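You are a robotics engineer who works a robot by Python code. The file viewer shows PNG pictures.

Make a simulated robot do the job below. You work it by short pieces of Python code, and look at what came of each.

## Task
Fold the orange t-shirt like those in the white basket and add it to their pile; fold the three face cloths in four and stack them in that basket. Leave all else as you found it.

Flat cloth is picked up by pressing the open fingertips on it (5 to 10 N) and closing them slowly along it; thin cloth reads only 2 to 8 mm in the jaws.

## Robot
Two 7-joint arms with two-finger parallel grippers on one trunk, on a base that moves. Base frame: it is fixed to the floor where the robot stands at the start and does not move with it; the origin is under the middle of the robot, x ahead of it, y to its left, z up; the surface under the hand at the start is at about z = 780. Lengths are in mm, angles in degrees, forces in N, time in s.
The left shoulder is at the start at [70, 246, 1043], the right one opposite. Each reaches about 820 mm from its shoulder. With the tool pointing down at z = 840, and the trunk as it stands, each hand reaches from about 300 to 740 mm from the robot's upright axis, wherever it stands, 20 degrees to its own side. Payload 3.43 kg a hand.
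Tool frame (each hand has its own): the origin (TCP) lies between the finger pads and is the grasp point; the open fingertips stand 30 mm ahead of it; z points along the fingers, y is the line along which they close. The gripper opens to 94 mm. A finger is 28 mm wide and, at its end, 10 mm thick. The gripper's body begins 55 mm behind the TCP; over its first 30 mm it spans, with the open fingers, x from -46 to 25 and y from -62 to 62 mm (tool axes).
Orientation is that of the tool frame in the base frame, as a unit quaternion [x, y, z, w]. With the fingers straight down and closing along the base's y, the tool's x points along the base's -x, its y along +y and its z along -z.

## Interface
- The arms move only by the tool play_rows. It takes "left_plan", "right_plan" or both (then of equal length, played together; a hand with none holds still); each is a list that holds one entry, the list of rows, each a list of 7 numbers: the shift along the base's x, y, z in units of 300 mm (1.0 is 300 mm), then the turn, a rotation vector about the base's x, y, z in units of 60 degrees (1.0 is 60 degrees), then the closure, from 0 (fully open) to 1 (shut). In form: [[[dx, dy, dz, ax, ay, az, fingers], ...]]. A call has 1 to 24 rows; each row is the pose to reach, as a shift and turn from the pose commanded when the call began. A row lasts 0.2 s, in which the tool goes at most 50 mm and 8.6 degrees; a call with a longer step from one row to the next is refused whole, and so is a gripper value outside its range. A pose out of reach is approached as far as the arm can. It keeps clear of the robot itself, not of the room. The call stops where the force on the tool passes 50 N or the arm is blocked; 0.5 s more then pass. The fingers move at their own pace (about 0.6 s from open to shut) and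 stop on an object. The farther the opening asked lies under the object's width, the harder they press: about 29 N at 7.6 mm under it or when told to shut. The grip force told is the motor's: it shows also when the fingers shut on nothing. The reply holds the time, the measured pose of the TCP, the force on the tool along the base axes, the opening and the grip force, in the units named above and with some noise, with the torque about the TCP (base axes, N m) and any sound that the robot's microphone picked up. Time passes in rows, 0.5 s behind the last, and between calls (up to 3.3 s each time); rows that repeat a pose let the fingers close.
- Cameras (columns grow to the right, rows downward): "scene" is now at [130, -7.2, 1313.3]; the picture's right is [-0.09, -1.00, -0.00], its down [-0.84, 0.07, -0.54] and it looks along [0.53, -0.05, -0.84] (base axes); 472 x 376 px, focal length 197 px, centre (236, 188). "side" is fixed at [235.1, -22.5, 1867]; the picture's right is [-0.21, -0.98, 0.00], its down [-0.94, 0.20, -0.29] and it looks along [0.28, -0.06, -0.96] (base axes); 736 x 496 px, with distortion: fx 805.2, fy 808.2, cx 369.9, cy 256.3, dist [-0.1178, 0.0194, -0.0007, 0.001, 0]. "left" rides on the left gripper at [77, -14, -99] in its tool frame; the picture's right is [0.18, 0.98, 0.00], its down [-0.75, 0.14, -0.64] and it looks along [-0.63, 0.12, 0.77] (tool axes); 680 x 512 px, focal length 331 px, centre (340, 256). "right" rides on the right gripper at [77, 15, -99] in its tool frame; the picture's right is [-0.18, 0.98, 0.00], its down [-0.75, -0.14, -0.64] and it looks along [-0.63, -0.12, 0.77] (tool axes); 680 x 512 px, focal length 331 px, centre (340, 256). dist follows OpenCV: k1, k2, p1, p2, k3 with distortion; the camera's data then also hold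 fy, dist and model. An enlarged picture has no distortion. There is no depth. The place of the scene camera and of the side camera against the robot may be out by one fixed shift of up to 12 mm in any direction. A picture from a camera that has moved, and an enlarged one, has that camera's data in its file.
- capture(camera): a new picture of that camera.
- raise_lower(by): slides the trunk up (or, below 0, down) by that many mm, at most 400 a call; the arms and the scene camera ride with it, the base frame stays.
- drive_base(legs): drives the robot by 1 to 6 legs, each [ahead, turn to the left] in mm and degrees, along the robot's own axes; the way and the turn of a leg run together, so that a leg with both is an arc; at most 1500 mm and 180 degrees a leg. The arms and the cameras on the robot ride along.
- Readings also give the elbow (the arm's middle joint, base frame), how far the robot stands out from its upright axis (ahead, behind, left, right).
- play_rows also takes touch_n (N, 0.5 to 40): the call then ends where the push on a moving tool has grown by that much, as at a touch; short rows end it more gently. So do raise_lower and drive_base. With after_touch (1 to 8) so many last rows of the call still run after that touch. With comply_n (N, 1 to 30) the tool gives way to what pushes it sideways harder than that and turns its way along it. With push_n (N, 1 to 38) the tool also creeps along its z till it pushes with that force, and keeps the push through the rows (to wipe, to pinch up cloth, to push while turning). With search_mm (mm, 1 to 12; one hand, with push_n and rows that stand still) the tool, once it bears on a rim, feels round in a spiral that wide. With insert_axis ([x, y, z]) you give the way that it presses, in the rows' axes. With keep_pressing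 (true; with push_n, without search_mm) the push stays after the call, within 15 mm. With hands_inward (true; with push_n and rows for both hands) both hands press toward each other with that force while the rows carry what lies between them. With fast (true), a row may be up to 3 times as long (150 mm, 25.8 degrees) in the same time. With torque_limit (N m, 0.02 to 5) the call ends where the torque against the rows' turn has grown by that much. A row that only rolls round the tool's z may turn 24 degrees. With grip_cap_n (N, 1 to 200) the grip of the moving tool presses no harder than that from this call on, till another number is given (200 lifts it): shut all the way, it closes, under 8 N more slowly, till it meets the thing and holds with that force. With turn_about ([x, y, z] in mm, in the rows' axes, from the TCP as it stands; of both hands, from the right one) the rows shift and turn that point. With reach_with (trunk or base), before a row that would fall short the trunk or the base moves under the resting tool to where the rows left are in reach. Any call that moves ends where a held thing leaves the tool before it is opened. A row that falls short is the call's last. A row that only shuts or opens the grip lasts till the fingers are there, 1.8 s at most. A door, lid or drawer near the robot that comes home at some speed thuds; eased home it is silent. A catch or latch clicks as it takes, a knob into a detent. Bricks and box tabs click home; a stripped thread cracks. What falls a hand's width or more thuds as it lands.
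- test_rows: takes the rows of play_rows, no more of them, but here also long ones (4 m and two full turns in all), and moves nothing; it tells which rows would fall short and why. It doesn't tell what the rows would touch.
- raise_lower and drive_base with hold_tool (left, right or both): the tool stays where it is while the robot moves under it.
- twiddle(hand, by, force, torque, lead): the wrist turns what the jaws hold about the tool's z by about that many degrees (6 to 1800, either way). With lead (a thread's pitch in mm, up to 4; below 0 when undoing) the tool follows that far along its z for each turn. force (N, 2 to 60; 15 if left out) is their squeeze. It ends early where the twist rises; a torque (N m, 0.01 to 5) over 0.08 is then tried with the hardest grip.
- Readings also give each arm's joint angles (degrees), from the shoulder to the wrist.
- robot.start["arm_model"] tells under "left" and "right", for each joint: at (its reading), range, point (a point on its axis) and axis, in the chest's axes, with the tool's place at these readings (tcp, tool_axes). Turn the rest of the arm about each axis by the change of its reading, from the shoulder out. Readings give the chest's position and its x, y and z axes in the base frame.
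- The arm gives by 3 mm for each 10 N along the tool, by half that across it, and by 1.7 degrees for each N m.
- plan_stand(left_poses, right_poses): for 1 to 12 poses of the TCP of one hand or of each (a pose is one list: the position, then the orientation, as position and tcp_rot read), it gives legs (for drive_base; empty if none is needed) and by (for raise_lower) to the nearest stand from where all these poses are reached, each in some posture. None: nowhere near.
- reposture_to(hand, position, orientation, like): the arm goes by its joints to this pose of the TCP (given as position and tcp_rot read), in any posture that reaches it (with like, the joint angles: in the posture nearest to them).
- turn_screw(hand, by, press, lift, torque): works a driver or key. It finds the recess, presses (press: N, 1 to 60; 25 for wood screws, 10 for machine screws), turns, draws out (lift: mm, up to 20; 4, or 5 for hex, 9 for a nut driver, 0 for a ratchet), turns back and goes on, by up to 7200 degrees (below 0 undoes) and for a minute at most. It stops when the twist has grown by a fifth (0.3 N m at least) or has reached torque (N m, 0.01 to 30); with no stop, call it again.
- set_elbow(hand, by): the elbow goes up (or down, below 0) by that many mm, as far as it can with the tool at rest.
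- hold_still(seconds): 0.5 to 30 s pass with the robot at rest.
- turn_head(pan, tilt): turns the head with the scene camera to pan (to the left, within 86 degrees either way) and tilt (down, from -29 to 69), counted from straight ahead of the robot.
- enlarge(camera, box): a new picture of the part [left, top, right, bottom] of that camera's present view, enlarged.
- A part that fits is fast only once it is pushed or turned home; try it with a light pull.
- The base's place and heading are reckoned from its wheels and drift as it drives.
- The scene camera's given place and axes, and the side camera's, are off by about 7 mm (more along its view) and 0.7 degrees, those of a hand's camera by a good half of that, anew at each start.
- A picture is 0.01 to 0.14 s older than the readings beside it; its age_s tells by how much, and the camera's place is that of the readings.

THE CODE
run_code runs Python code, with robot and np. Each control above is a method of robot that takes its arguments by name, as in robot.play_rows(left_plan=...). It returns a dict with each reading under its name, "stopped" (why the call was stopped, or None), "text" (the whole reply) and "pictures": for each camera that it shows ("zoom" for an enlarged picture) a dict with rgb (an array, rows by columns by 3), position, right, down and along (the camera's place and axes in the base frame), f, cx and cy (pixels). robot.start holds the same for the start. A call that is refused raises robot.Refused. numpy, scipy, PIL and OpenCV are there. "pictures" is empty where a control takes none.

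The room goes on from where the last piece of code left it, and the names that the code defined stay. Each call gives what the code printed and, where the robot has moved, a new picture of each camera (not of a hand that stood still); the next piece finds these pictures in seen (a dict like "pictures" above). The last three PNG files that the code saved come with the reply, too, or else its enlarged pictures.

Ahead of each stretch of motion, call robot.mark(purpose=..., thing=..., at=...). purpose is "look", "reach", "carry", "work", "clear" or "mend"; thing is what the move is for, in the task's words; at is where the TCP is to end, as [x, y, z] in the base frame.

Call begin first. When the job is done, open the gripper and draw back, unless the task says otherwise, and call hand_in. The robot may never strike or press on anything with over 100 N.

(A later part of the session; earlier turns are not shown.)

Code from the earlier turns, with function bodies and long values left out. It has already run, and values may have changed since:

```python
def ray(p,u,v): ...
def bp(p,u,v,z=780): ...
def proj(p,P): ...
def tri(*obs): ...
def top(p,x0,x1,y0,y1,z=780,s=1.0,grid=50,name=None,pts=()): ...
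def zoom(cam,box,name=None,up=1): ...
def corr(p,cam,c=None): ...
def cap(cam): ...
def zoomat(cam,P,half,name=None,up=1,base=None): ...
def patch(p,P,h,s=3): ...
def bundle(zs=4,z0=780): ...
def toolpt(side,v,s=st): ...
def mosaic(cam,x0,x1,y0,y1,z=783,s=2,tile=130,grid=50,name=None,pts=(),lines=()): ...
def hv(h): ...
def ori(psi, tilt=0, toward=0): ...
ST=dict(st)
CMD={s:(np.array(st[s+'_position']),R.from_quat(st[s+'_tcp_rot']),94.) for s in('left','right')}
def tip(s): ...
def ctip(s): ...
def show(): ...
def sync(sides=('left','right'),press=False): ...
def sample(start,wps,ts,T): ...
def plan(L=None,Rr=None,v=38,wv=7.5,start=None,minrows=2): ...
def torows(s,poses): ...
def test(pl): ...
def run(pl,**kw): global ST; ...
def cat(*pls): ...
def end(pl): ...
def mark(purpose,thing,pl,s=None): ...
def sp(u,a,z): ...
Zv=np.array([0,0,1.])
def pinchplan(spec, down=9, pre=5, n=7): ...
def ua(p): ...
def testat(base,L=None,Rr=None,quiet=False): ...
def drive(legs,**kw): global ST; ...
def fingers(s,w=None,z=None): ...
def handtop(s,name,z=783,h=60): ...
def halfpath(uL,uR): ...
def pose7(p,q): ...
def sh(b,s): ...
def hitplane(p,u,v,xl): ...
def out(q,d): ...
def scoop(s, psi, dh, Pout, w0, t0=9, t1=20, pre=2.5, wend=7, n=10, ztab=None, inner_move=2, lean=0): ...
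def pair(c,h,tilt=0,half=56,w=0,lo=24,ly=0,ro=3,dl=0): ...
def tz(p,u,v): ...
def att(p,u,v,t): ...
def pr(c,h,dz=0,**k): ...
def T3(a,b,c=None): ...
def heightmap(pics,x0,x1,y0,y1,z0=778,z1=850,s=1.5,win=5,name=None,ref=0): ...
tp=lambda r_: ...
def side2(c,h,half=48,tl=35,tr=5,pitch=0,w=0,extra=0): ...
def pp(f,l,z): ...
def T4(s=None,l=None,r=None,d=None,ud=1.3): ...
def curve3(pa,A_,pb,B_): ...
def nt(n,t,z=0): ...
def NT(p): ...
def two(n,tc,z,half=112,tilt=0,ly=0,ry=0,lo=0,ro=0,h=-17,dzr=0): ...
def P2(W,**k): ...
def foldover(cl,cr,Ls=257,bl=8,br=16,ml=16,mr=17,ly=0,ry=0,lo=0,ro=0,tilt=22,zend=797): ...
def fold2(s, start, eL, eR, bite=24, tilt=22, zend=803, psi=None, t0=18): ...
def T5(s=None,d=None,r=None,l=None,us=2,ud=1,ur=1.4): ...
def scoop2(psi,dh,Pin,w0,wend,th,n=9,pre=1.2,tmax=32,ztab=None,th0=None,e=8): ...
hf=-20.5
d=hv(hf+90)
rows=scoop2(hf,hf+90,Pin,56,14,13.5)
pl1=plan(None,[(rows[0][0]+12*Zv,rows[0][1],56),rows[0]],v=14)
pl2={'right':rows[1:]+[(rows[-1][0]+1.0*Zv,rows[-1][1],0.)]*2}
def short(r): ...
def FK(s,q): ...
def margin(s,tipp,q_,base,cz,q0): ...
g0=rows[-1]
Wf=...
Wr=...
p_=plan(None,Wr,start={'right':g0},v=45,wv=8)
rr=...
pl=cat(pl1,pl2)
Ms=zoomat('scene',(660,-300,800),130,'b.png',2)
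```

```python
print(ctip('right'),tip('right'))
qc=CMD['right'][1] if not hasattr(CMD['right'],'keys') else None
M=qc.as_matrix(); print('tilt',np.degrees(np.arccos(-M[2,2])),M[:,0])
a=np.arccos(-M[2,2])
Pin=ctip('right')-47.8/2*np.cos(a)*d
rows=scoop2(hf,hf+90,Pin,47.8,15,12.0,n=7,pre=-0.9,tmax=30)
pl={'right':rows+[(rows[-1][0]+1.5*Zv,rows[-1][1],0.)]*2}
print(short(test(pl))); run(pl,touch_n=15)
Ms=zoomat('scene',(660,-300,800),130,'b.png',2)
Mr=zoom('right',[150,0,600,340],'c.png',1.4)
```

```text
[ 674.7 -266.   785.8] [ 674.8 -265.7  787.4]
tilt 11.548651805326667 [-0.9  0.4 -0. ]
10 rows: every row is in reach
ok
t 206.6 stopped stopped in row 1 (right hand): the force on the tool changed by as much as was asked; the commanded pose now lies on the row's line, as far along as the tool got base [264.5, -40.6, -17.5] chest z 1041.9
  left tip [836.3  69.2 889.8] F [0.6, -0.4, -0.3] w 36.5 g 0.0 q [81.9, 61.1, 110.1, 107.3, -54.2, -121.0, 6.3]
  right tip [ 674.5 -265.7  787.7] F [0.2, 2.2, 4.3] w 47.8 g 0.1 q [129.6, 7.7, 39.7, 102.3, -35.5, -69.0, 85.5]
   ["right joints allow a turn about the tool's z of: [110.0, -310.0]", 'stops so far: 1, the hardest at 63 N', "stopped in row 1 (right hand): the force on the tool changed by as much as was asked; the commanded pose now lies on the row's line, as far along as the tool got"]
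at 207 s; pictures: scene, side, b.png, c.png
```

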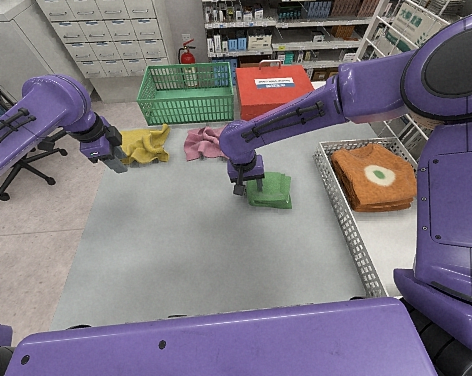

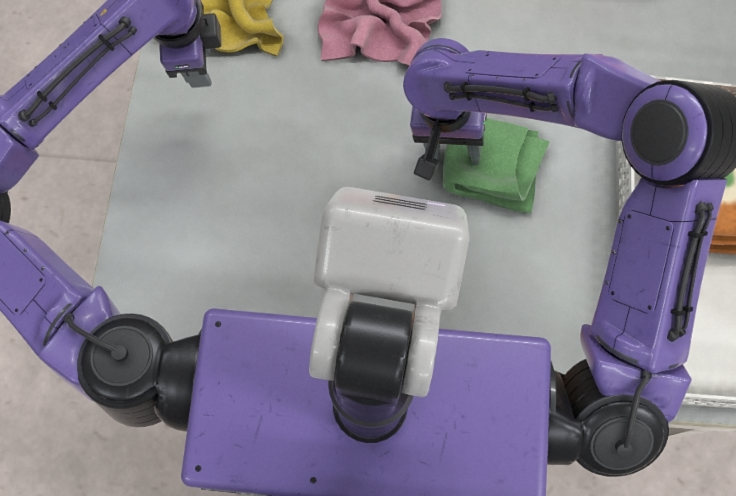

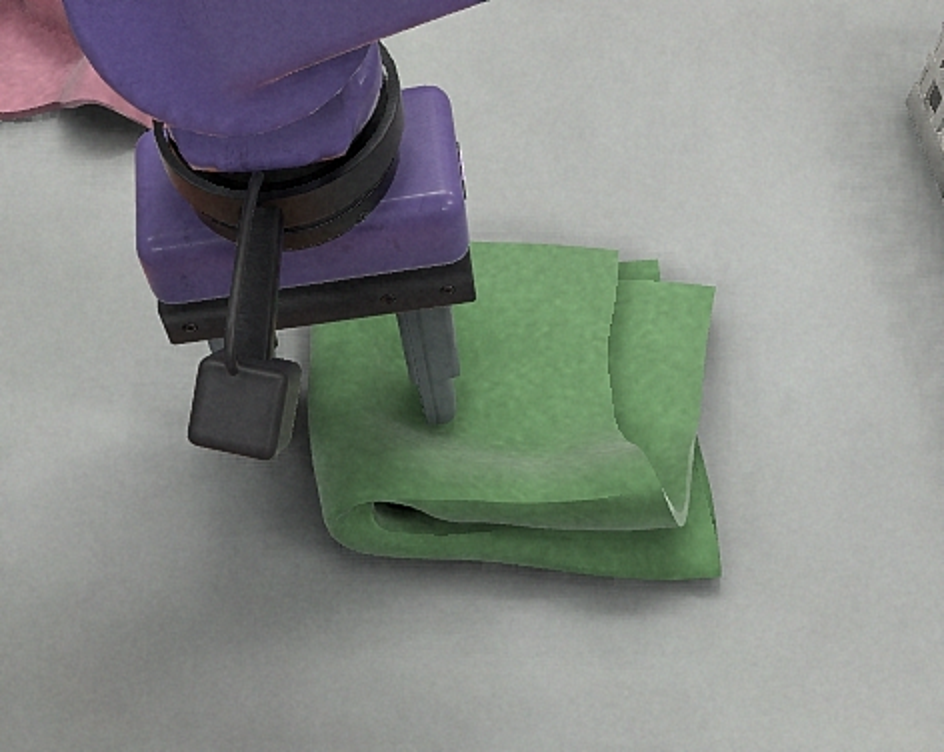

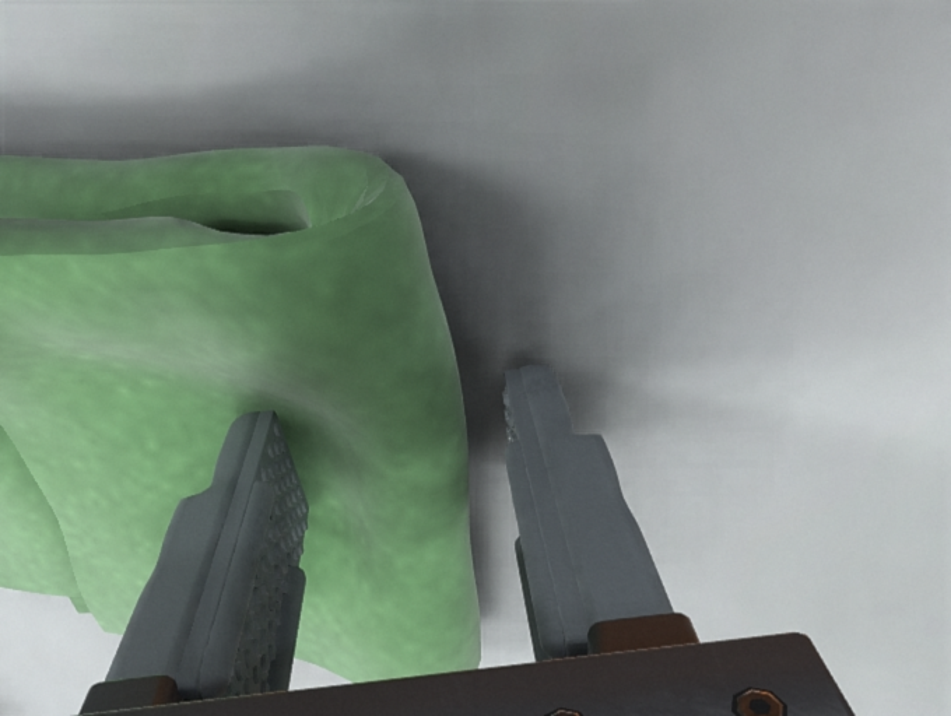

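```python
print(ST['text'][:2500] if 'text' in ST else ST)
print(ctip('right'),tip('right'))
zoom('right',[350,120,460,230],'c.png',1.2)
zoom('right',[220,150,330,250],'a.png',1.2);
```

```text
time: 206.6
left_position: [832.3, 70.5, 919.5]
left_tcp_rot: [0.748, 0.66, 0.036, 0.061]
left_force: [0.6, -0.4, -0.3]
left_torque: [0.04, 0.08, -0.02]
left_gripper_width: 36.5
left_grip_force: 0.0
left_joint angles: [81.9, 61.1, 110.1, 107.3, -54.2, -121.0, 6.3]
left_elbow: [633.0, 354.0, 1029.0]
right_position: [676.3, -260.0, 817.1]
right_tcp_rot: [0.177, 0.979, -0.099, -0.013]
right_force: [0.2, 2.2, 4.3]
right_torque: [-0.21, 0.0, -0.01]
right_gripper_width: 47.8
right_grip_force: 0.1
right_joint angles: [129.6, 7.7, 39.7, 102.3, -35.5, -69.0, 85.5]
right_elbow: [477.0, -385.0, 1209.0]
right joints allow a turn about the tool's z of: [110.0, -310.0]
trunk travel left (down, up): [-622.0, 218.0]
robot x, y, heading: [264.5, -40.6, -17.5]
stands out: [550.0, 270.0, 560.0, 330.0]
chest position: [263.5, -38.6, 1041.9]
chest axes: [[0.9538, -0.3005, 0.0007], [0.3005, 0.9538, -0.0005], [-0.0005, 0.0006, 1.0]]
head pan, tilt: [-5.0, 57.6]
stops so far: 1, the hardest at 63 N
stopped in row 1 (right hand): the force on the tool changed by as much as was asked; the commanded pose now lies on the row's line, as far along as the tool got
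[ 674.4 -265.9  786.3] [ 674.5 -265.7  787.7]
at 207 s; pictures: c.png, a.png
```

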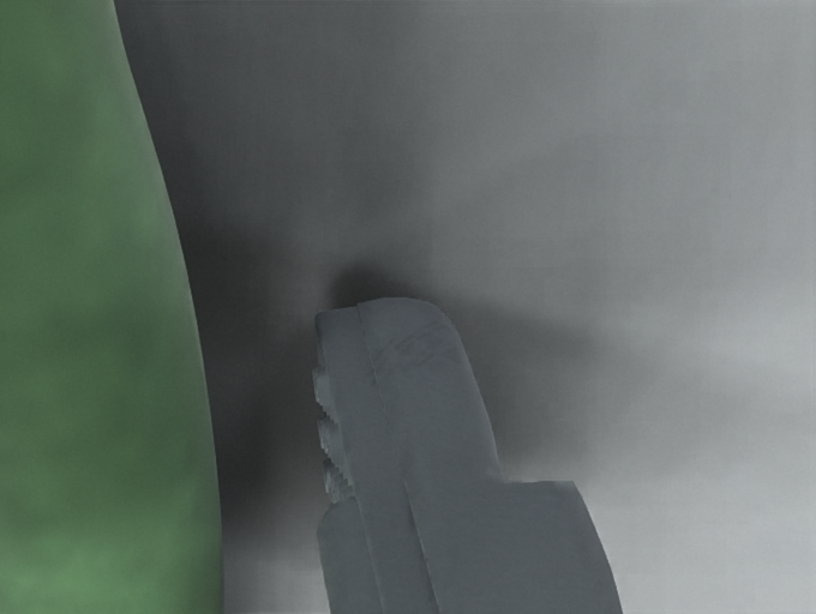

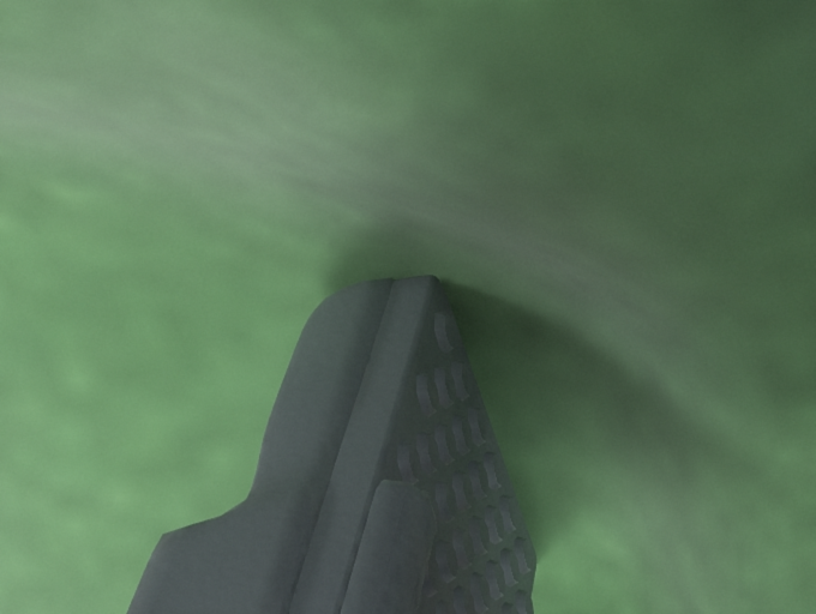

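```python
rows=scoop2(hf,hf+90,Pin,47.8,15,13.2,n=7,pre=-1.6,tmax=30)
print([ (r_[0].round(1),r_[2]) for r_ in rows[::2]])
c=CMD['right']
pl={'right':[(ctip('right')+3.5*Zv,c[1],47.8)]+rows[1:]+[(rows[-1][0]+2.5*Zv,rows[-1][1],0.)]*2}
run(pl,touch_n=20)
Ms=zoomat('scene',(660,-300,800),130,'b.png',2)
Mr=zoom('right',[150,0,600,340],'c.png',1.4)
```

```text
[(array([ 674.6, -266.2,  790.4]), 47.8), (array([ 672.9, -270.7,  790.6]), 38.42857142857143), (array([ 671.2, -275.2,  790.9]), 29.057142857142857), (array([ 669.5, -279.8,  791.4]), 19.685714285714287)]
t 207.9 stopped stopped in row 1 (right hand): the force on the tool changed by as much as was asked; the commanded pose now lies on the row's line, as far along as the tool got base [264.5, -40.6, -17.5] chest z 1041.7
  left tip [836.4  69.4 889.7] F [0.0, -0.4, -0.5] w 36.5 g 0.0 q [81.9, 61.1, 110.1, 107.3, -54.1, -121.1, 6.3]
  right tip [ 674.6 -265.6  787.5] F [0.0, 2.2, 4.7] w 47.8 g 0.0 q [129.9, 7.4, 39.3, 102.2, -34.9, -68.6, 84.8]
   ["right joints allow a turn about the tool's z of: [110.0, -310.0]", 'stops so far: 1, the hardest at 63 N', "stopped in row 1 (right hand): the force on the tool changed by as much as was asked; the commanded pose now lies on the row's line, as far along as the tool got"]
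at 208 s; pictures: scene, side, b.png, c.png
```

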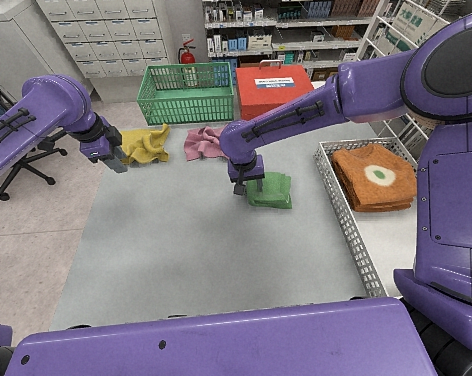

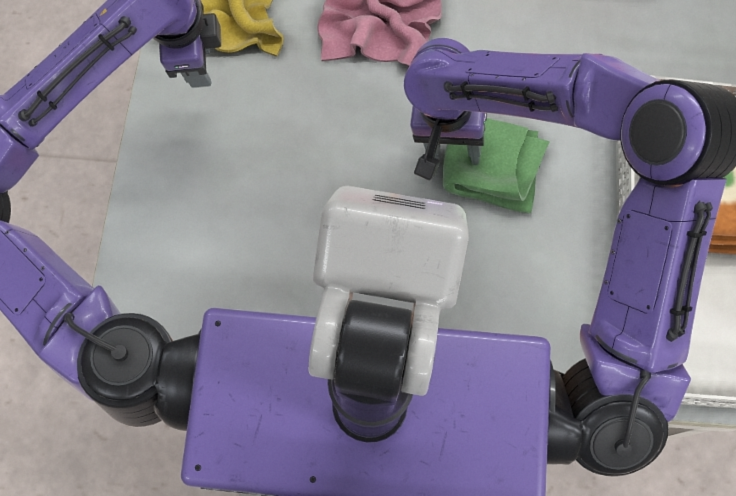

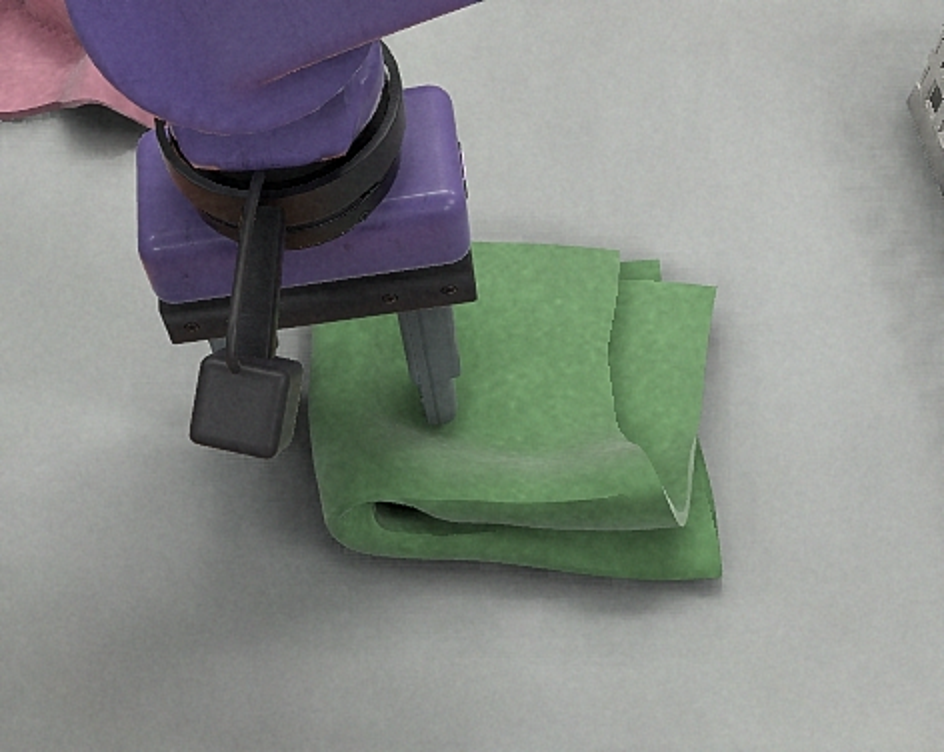

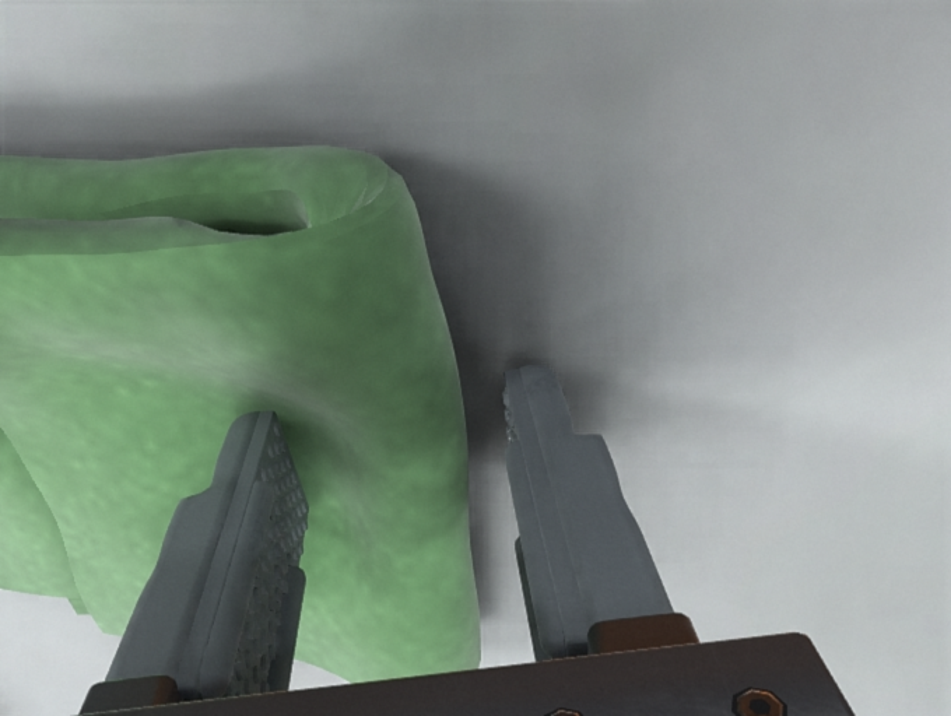

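```python
c=CMD['right']; print(ctip('right'))
pl={'right':[(ctip('right')+3.5*Zv,c[1],47.8),(rows[0][0]+0.7*Zv,rows[0][1],47.8)]}
r=run(pl)
print([l for l in ST['text'].split('\n') if l.startswith('right_')])
Mr=zoom('right',[150,0,600,340],'c.png',1.4)
```

```text
[ 674.5 -265.9  786. ]
t 209.4 stopped stopped in row 2 (right hand): the force on the tool passed its limit at 61 N (the readings are from after the stop); the commanded pose is now the measured one base [264.5, -40.6, -17.5] chest z 1041.9
  left tip [836.   69.1 890.3] F [0.7, -0.2, -0.3] w 36.5 g 0.1 q [82.0, 61.1, 110.1, 107.3, -54.1, -121.1, 6.3]
  right tip [ 676.2 -266.2  787. ] F [-3.7, 2.7, 7.1] w 48.2 g 0.1 q [130.1, 7.0, 38.6, 101.8, -33.9, -67.6, 83.6]
   ["right joints allow a turn about the tool's z of: [110.0, -310.0]", 'stops so far: 2, the hardest at 63 N', 'stopped in row 2 (right hand): the force on the tool passed its limit at 61 N (the readings are from after the stop); the commanded pose is now the measured one']
['right_position: [678.1, -261.0, 816.5]', 'right_tcp_rot: [0.181, 0.979, -0.092, -0.015]', 'right_force: [-3.7, 2.7, 7.1]', 'right_torque: [-0.24, 0.23, -0.16]', 'right_gripper_width: 48.2', 'right_grip_force: 0.1', 'right_joint angles: [130.1, 7.0, 38.6, 101.8, -33.9, -67.6, 83.6]', 'right_elbow: [477.0, -382.0, 1211.0]']
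at 209 s; hardest force stop 61 N; pictures: scene, side, c.png
```

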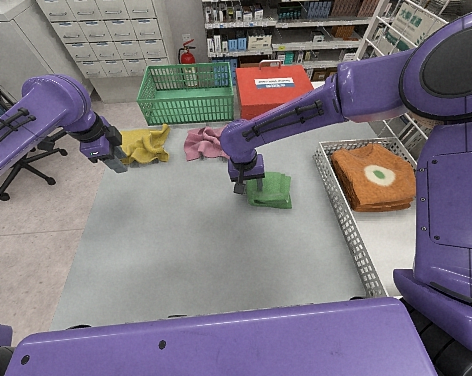

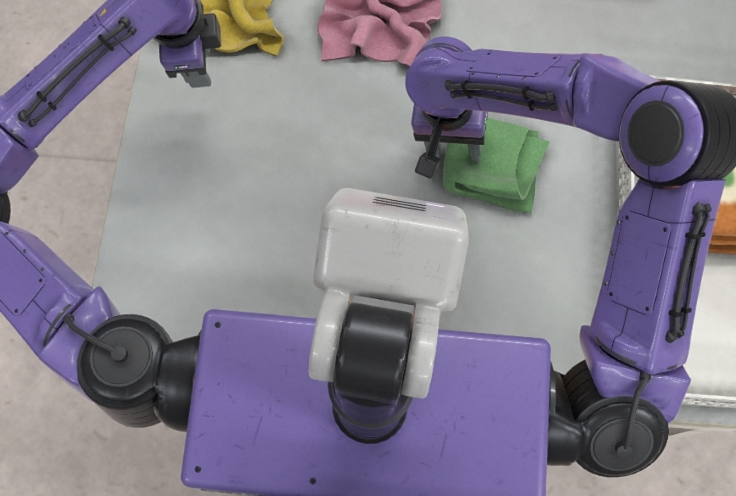

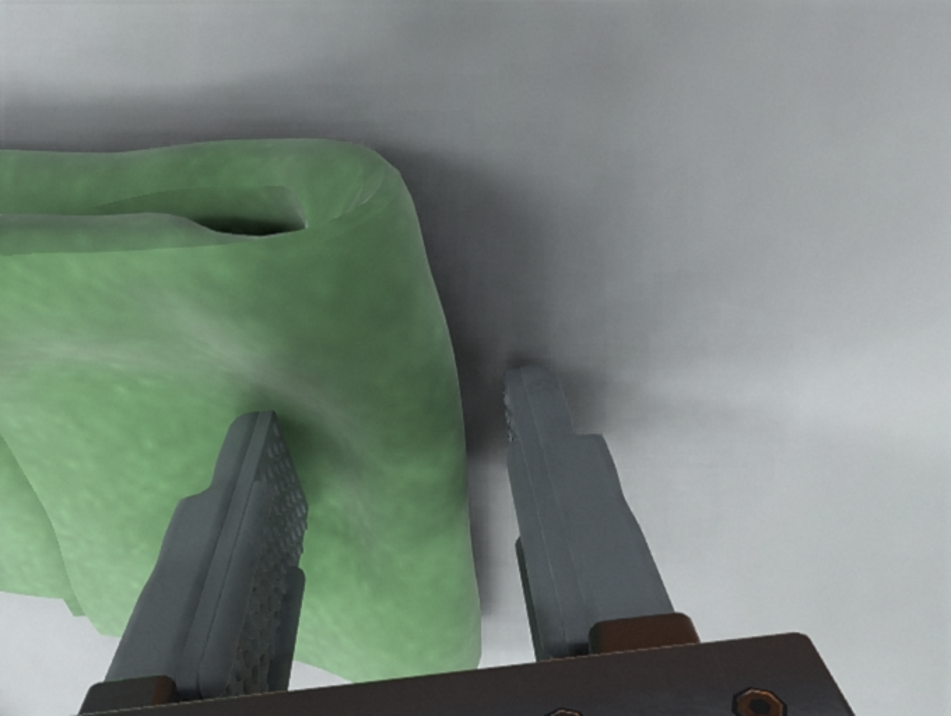

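```python
def torow(w): return (np.array(w[0])-30*w[1].as_matrix()[:,2],w[1],w[2])
_run0=run
def run(pl,zmin=777.5,**kw):
    for s_ in pl:
        zs=[tp(r_)[2] for r_ in pl[s_]]
        assert min(zs)>=zmin,('too deep',s_,min(zs))
    return _run0(pl,**kw)
print(CMD['right'][0],ctip('right'),tp(CMD['right']))
Pin=tip('right')-48.2/2*np.cos(np.radians(11))*hv(hf+90)
sc=scoop2(hf,hf+90,Pin,48.2,15,12.3,n=7,pre=-0.4,tmax=30)
pl={'right':[torow(w) for w in sc]+[torow((sc[-1][0]+2*Zv,sc[-1][1],0.))]*2}
for r_ in pl['right']: print(r_[0].round(1),tp(r_).round(1),round(r_[2],1))
print(short(test(pl)))
```

```text
[ 678.  -261.4  814.4] [ 676.1 -266.6  784.9] [ 676.1 -266.6  784.9]
[ 678.5 -260.2  818. ] [ 676.2 -266.4  788.7] 48.2
[ 677.8 -261.9  817.9] [ 675.3 -268.6  788.8] 43.5
[ 677.2 -263.5  817.8] [ 674.5 -270.9  788.9] 38.7
[ 676.7 -265.   817.7] [ 673.6 -273.2  789. ] 34.0
[ 676.2 -266.2  817.5] [ 672.8 -275.5  789.2] 29.2
[ 675.9 -267.1  817.1] [ 671.9 -277.8  789.4] 24.5
[ 675.7 -267.7  816.5] [ 671.  -280.1  789.6] 19.7
[ 675.5 -268.3  815.4] [ 670.2 -282.3  789.4] 15.0
[ 675.5 -268.3  817.4] [ 670.2 -282.3  791.4] 0.0
[ 675.5 -268.3  817.4] [ 670.2 -282.3  791.4] 0.0
10 rows: every row is in reach
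ok
at 209 s; pictures: scene, side
```

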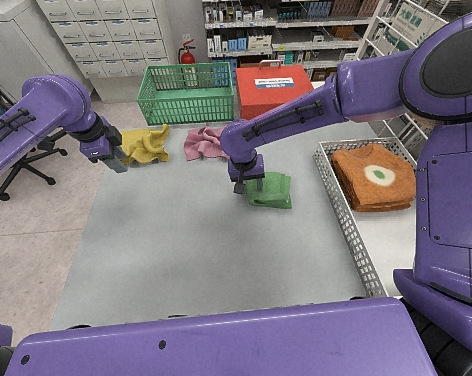

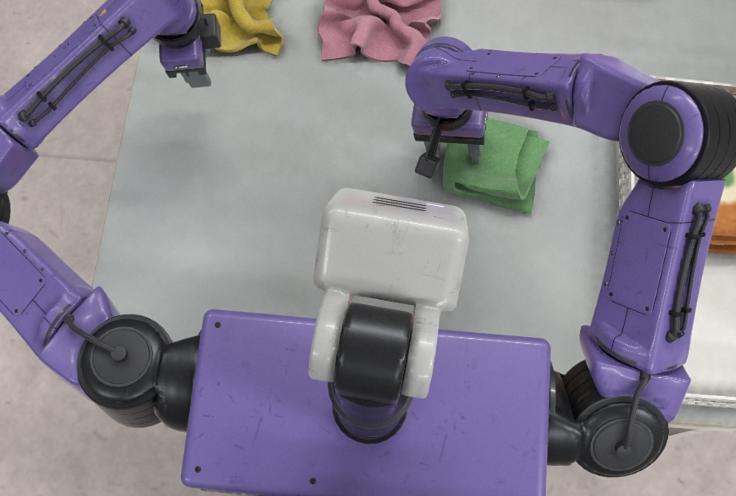

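```python
sc=scoop2(hf,hf+90,Pin,48.2,15,11.7,n=7,pre=0.0,tmax=30)
pl={'right':[torow(w) for w in sc]+[torow((sc[-1][0]+2*Zv,sc[-1][1],0.))]*2}
mark('reach','green face cloth',pl); run(pl)
Ms=zoomat('scene',(660,-300,800),130,'b.png',2)
Mr=zoom('right',[150,0,600,340],'c.png',1.4)
```

```text
t 211.8 stopped None base [264.5, -40.6, -17.5] chest z 1043.3
  left tip [836.8  69.4 889.5] F [0.4, -0.8, 0.1] w 36.5 g 0.1 q [81.7, 61.2, 110.1, 107.4, -54.4, -120.8, 6.2]
  right tip [ 671.8 -280.3  794.9] F [2.8, 1.8, 3.7] w 9.4 g 29.1 q [129.9, -7.0, 35.5, 94.1, -25.9, -83.5, 90.2]
   ["right joints allow a turn about the tool's z of: [40.0, -320.0]", 'stops so far: 2, the hardest at 63 N']
at 212 s; pictures: scene, right, side, b.png, c.png
```

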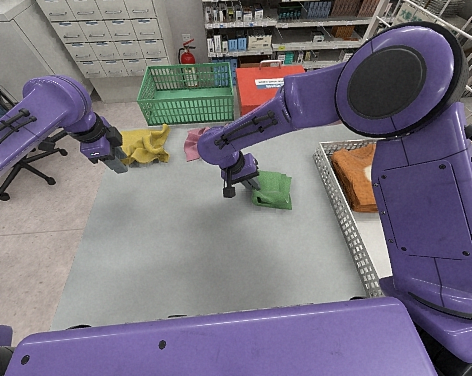

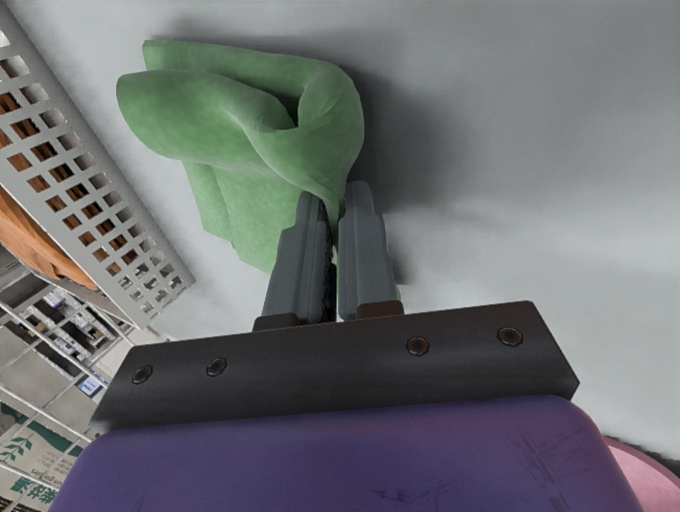

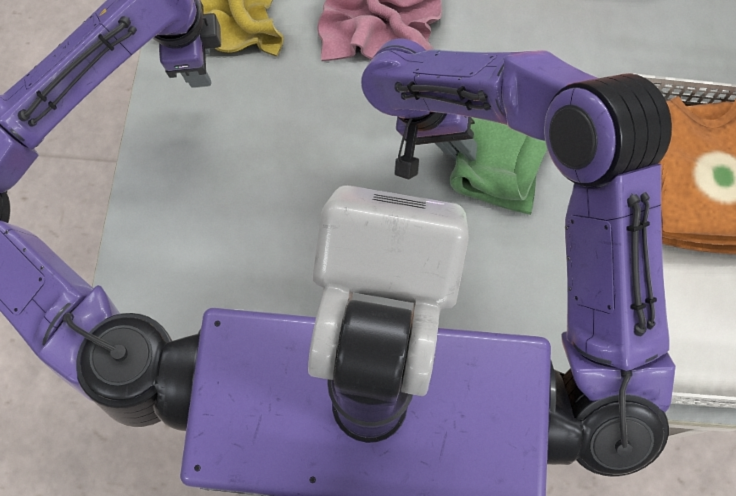

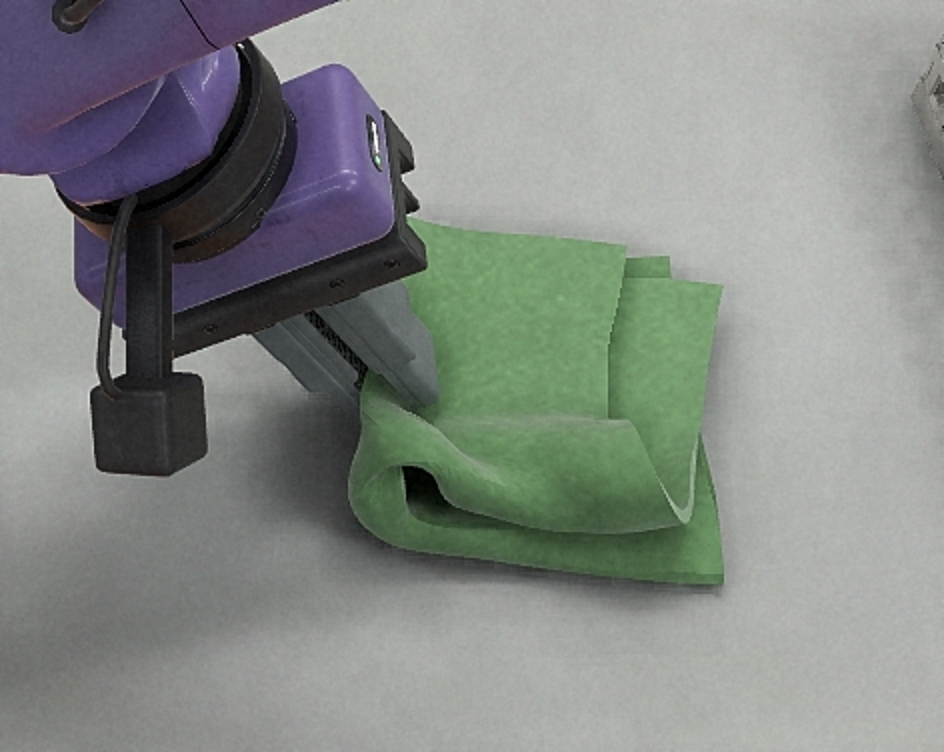

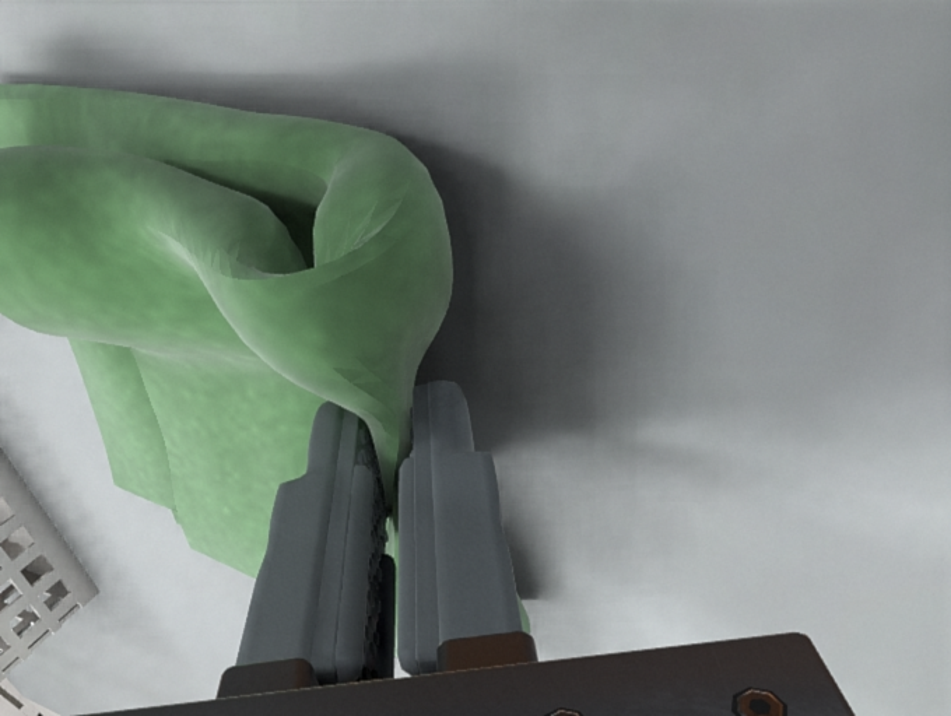

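```python
g=ctip('right'); d=hv(hf+90)
W1=[(g+40*Zv-12*d,ori(-17,29,-107),0),(g+115*Zv-40*d,ori(15,24,-75),0),(nt(735,-215,970),ori(90,16,0),0),(nt(640,-330,980),ori(142,18,52),0)]
pl=plan(None,W1,v=40,wv=8)
print(len(pl['right']),short(test(pl)))
if short(test(pl))=='ok':
    mark('carry','green face cloth',pl); run(pl)
    c=tip('right')-50*Zv
    Ms=zoomat('scene',c,150,'b.png',2)
    Md=zoomat('side',c,150,'a.png',1)
```

```text
23 rows: every row is in reach
23 ok
23 rows: every row is in reach
t 216.9 stopped None base [264.5, -40.6, -17.5] chest z 1043.9
  left tip [836.8  68.6 889.6] F [0.7, -0.6, 0.5] w 36.5 g 0.1 q [81.6, 61.2, 110.1, 107.4, -54.5, -120.7, 6.1]
  right tip [ 516.2 -503.1  981.7] F [1.0, 0.8, -0.8] w 8.3 g 26.8 q [147.9, 95.7, 60.7, 118.7, -20.1, -130.7, -80.8]
   ["right joints allow a turn about the tool's z of: [250.0, -90.0]", 'stops so far: 2, the hardest at 63 N']
at 218 s; pictures: scene, right, side, b.png, a.png
```

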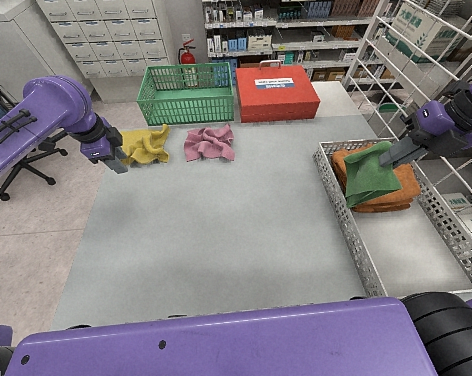

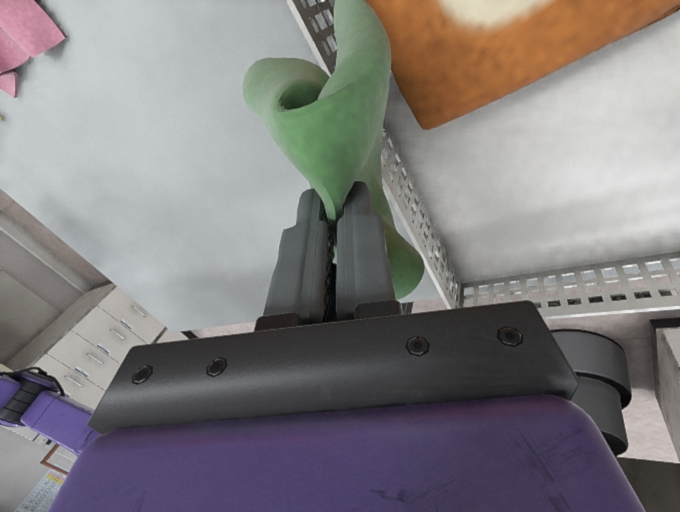

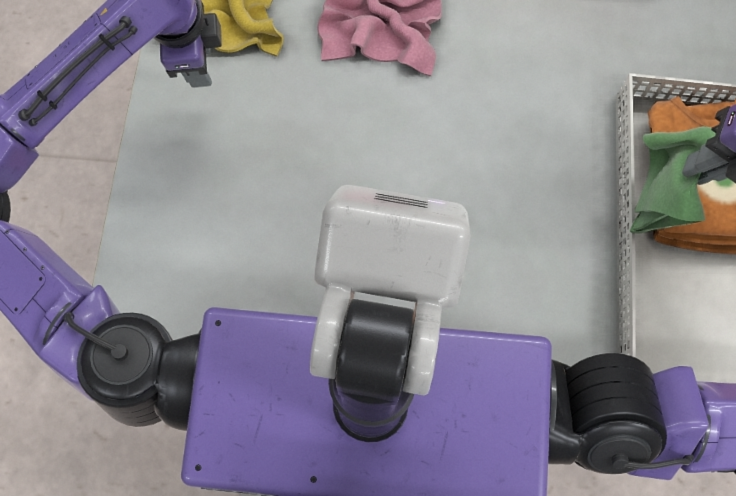

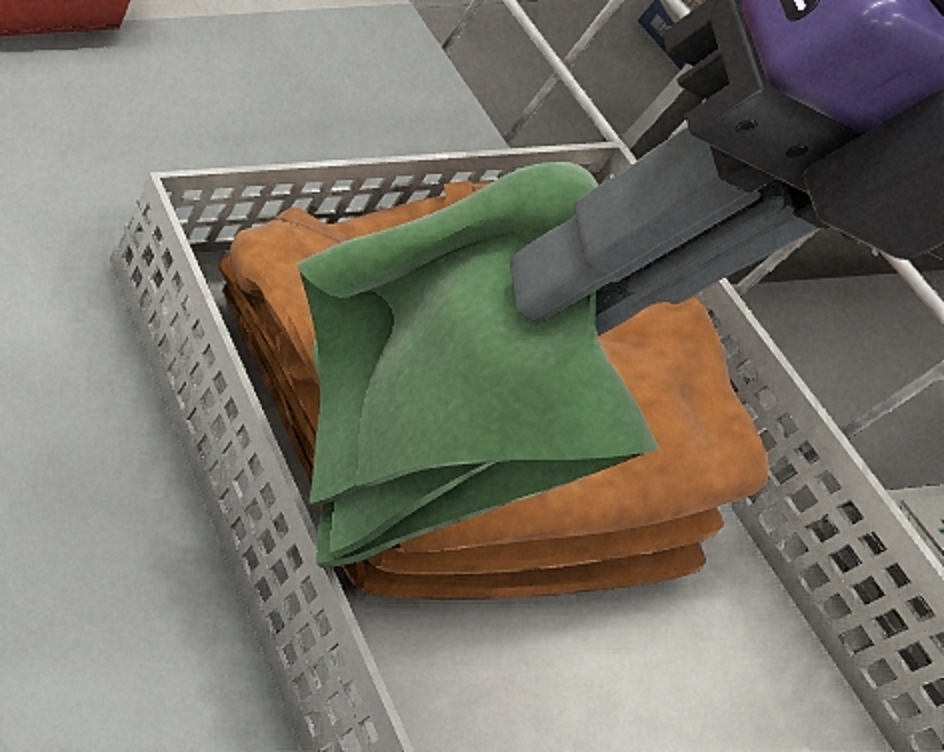

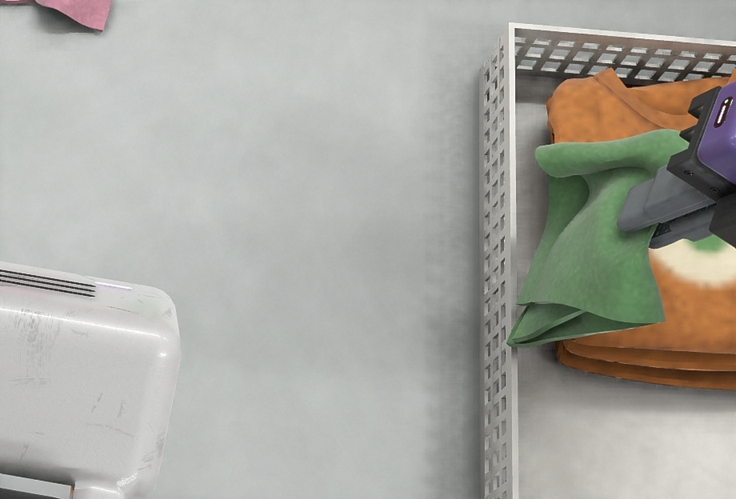

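```python
W2=[(nt(545,-352,962),ori(159,21,69),0),(nt(510,-350,935),ori(163,22,73),0),(nt(508,-348,912),ori(163,22,73),0)]
pl=plan(None,W2,v=30,wv=7)
W3=[(nt(508,-349,892),ori(163,22,73),0),(nt(506,-378,866),ori(163,24,73),0),(nt(504,-405,832),ori(163,24,73),0),(nt(503,-420,799),ori(163,24,73),0),(nt(503,-445,806),ori(163,10,73),0)]
pl3=plan(None,W3,v=22,start=end(pl))
ok=short(test(cat(pl,pl3)))
if ok=='ok':
    mark('carry','green face cloth',pl); run(pl)
    c=tip('right')-60*Zv
    Ms=zoomat('scene',c,150,'b.png',2)
    print([l for l in ST['text'].split('\n') if 'elbow' in l], NT(np.array(ST['right_elbow'])))
```

```text
19 rows: every row is in reach
t 221.4 stopped None base [264.5, -40.6, -17.5] chest z 1043.1
  left tip [836.8  68.6 889.5] F [0.5, -0.4, -0.2] w 36.5 g 0.0 q [81.7, 61.1, 110.1, 107.4, -54.4, -120.9, 6.2]
  right tip [ 384.1 -481.3  913.8] F [0.5, 1.0, -0.5] w 8.3 g 26.5 q [124.6, 125.1, 82.1, 135.6, -6.4, -147.0, -99.3]
   ["right joints allow a turn about the tool's z of: [340.0, -90.0]", 'stops so far: 2, the hardest at 63 N']
['left_elbow: [633.0, 355.0, 1030.0]', 'right_elbow: [71.0, -503.0, 959.0]'] [ 215.  -460.3  959. ]
at 222 s; pictures: scene, right, side, b.png
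```

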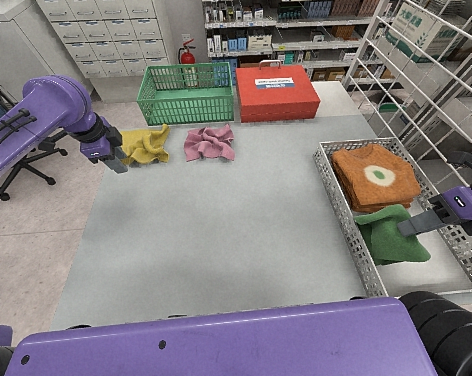

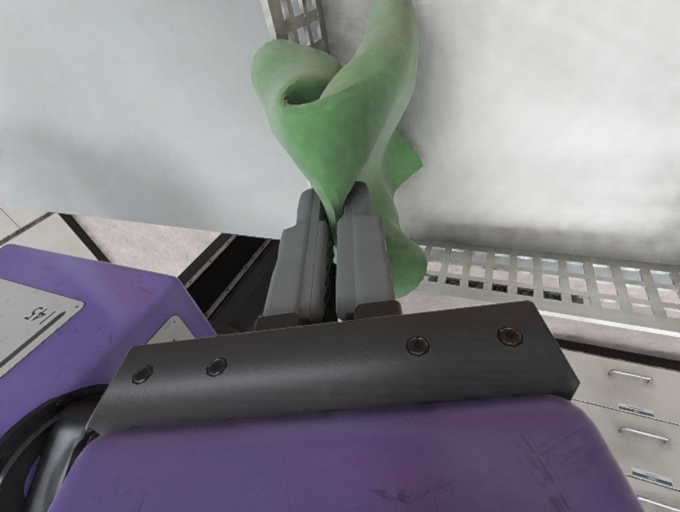

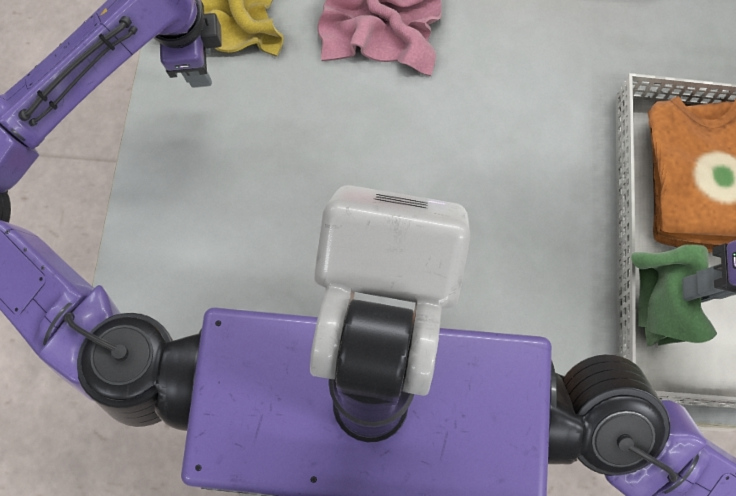

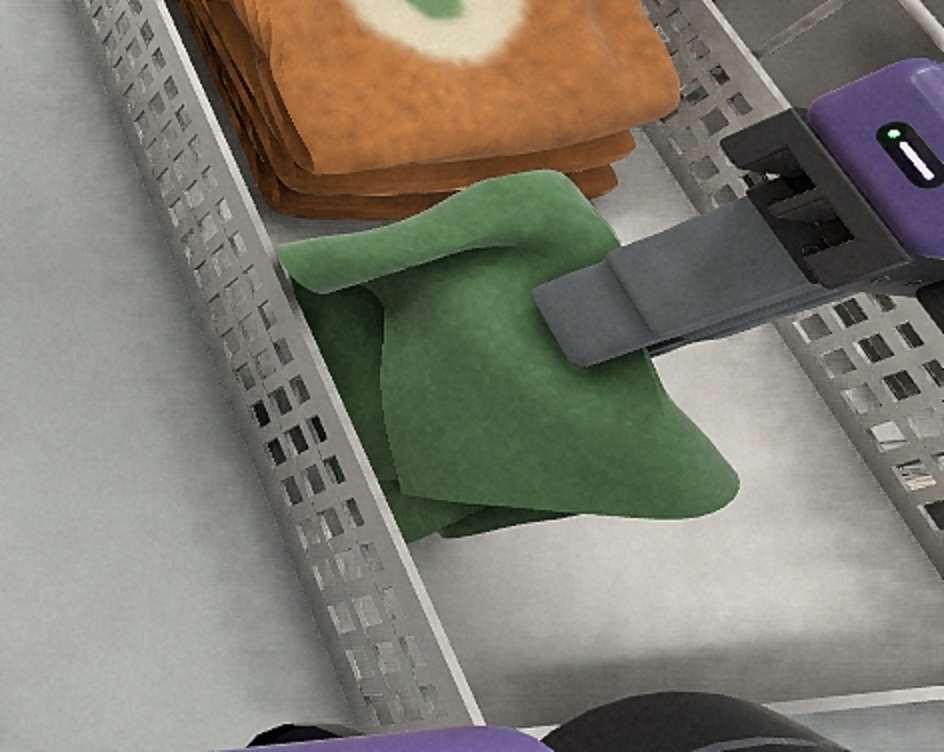

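```python
Mr=cap('right'); Md=cap('side')
for nm,o in [('low near',((Ms,220,268.5),(Mr,422,163))),('upper far',((Ms,140,124),(Md,633,257))),('upper far2',((Ms,140,124),(Mr,262,48)))]:
    p,e=tri(*o); print(nm,np.round(NT(p)),e)
Ms=zoom('scene',[330,0,472,260],'b.png',2)
```

```text
low near [ 462. -360.  775.] [1.3, 1.3]
upper far [ 563. -285.  869.] [0.8, 0.8]
upper far2 [ 569. -294.  856.] [0.0, 0.0]
at 222 s; pictures: b.png
```

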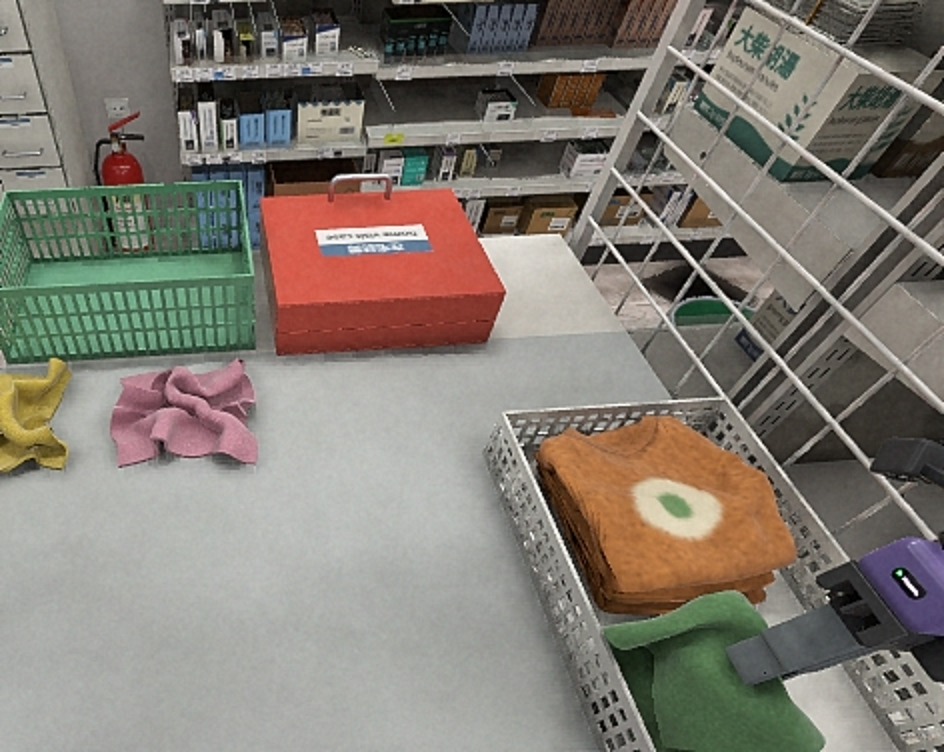

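```python
W3=[(nt(507,-354,897),ori(163,23,73),0),(nt(505,-390,866),ori(163,24,73),0),(nt(503,-428,830),ori(163,21,73),0),(nt(502,-450,801),ori(163,16,73),0)]
pl=plan(None,W3,v=20)
if short(test(pl))=='ok':
    mark('carry','green face cloth',pl); run(pl)
    Ms=zoomat('scene',nt(500,-420,800),130,'b.png',2)
    Mr=zoom('right',[50,0,500,340],'c.png',1.4)
```

```text
10 rows: every row is in reach
t 224.0 stopped None base [264.5, -40.6, -17.5] chest z 1043.6
  left tip [836.7  69.4 889.4] F [0.7, -0.5, 0.1] w 36.5 g 0.0 q [81.7, 61.2, 110.1, 107.4, -54.5, -120.8, 6.1]
  right tip [ 349.1 -576.   804.5] F [-0.5, 2.3, 4.8] w 8.3 g 26.4 q [122.9, 133.4, 68.6, 123.5, -38.8, -136.2, -132.8]
   ["right joints allow a turn about the tool's z of: [360.0, -60.0]", 'stops so far: 2, the hardest at 63 N']
at 224 s; pictures: scene, right, side, b.png, c.png
```

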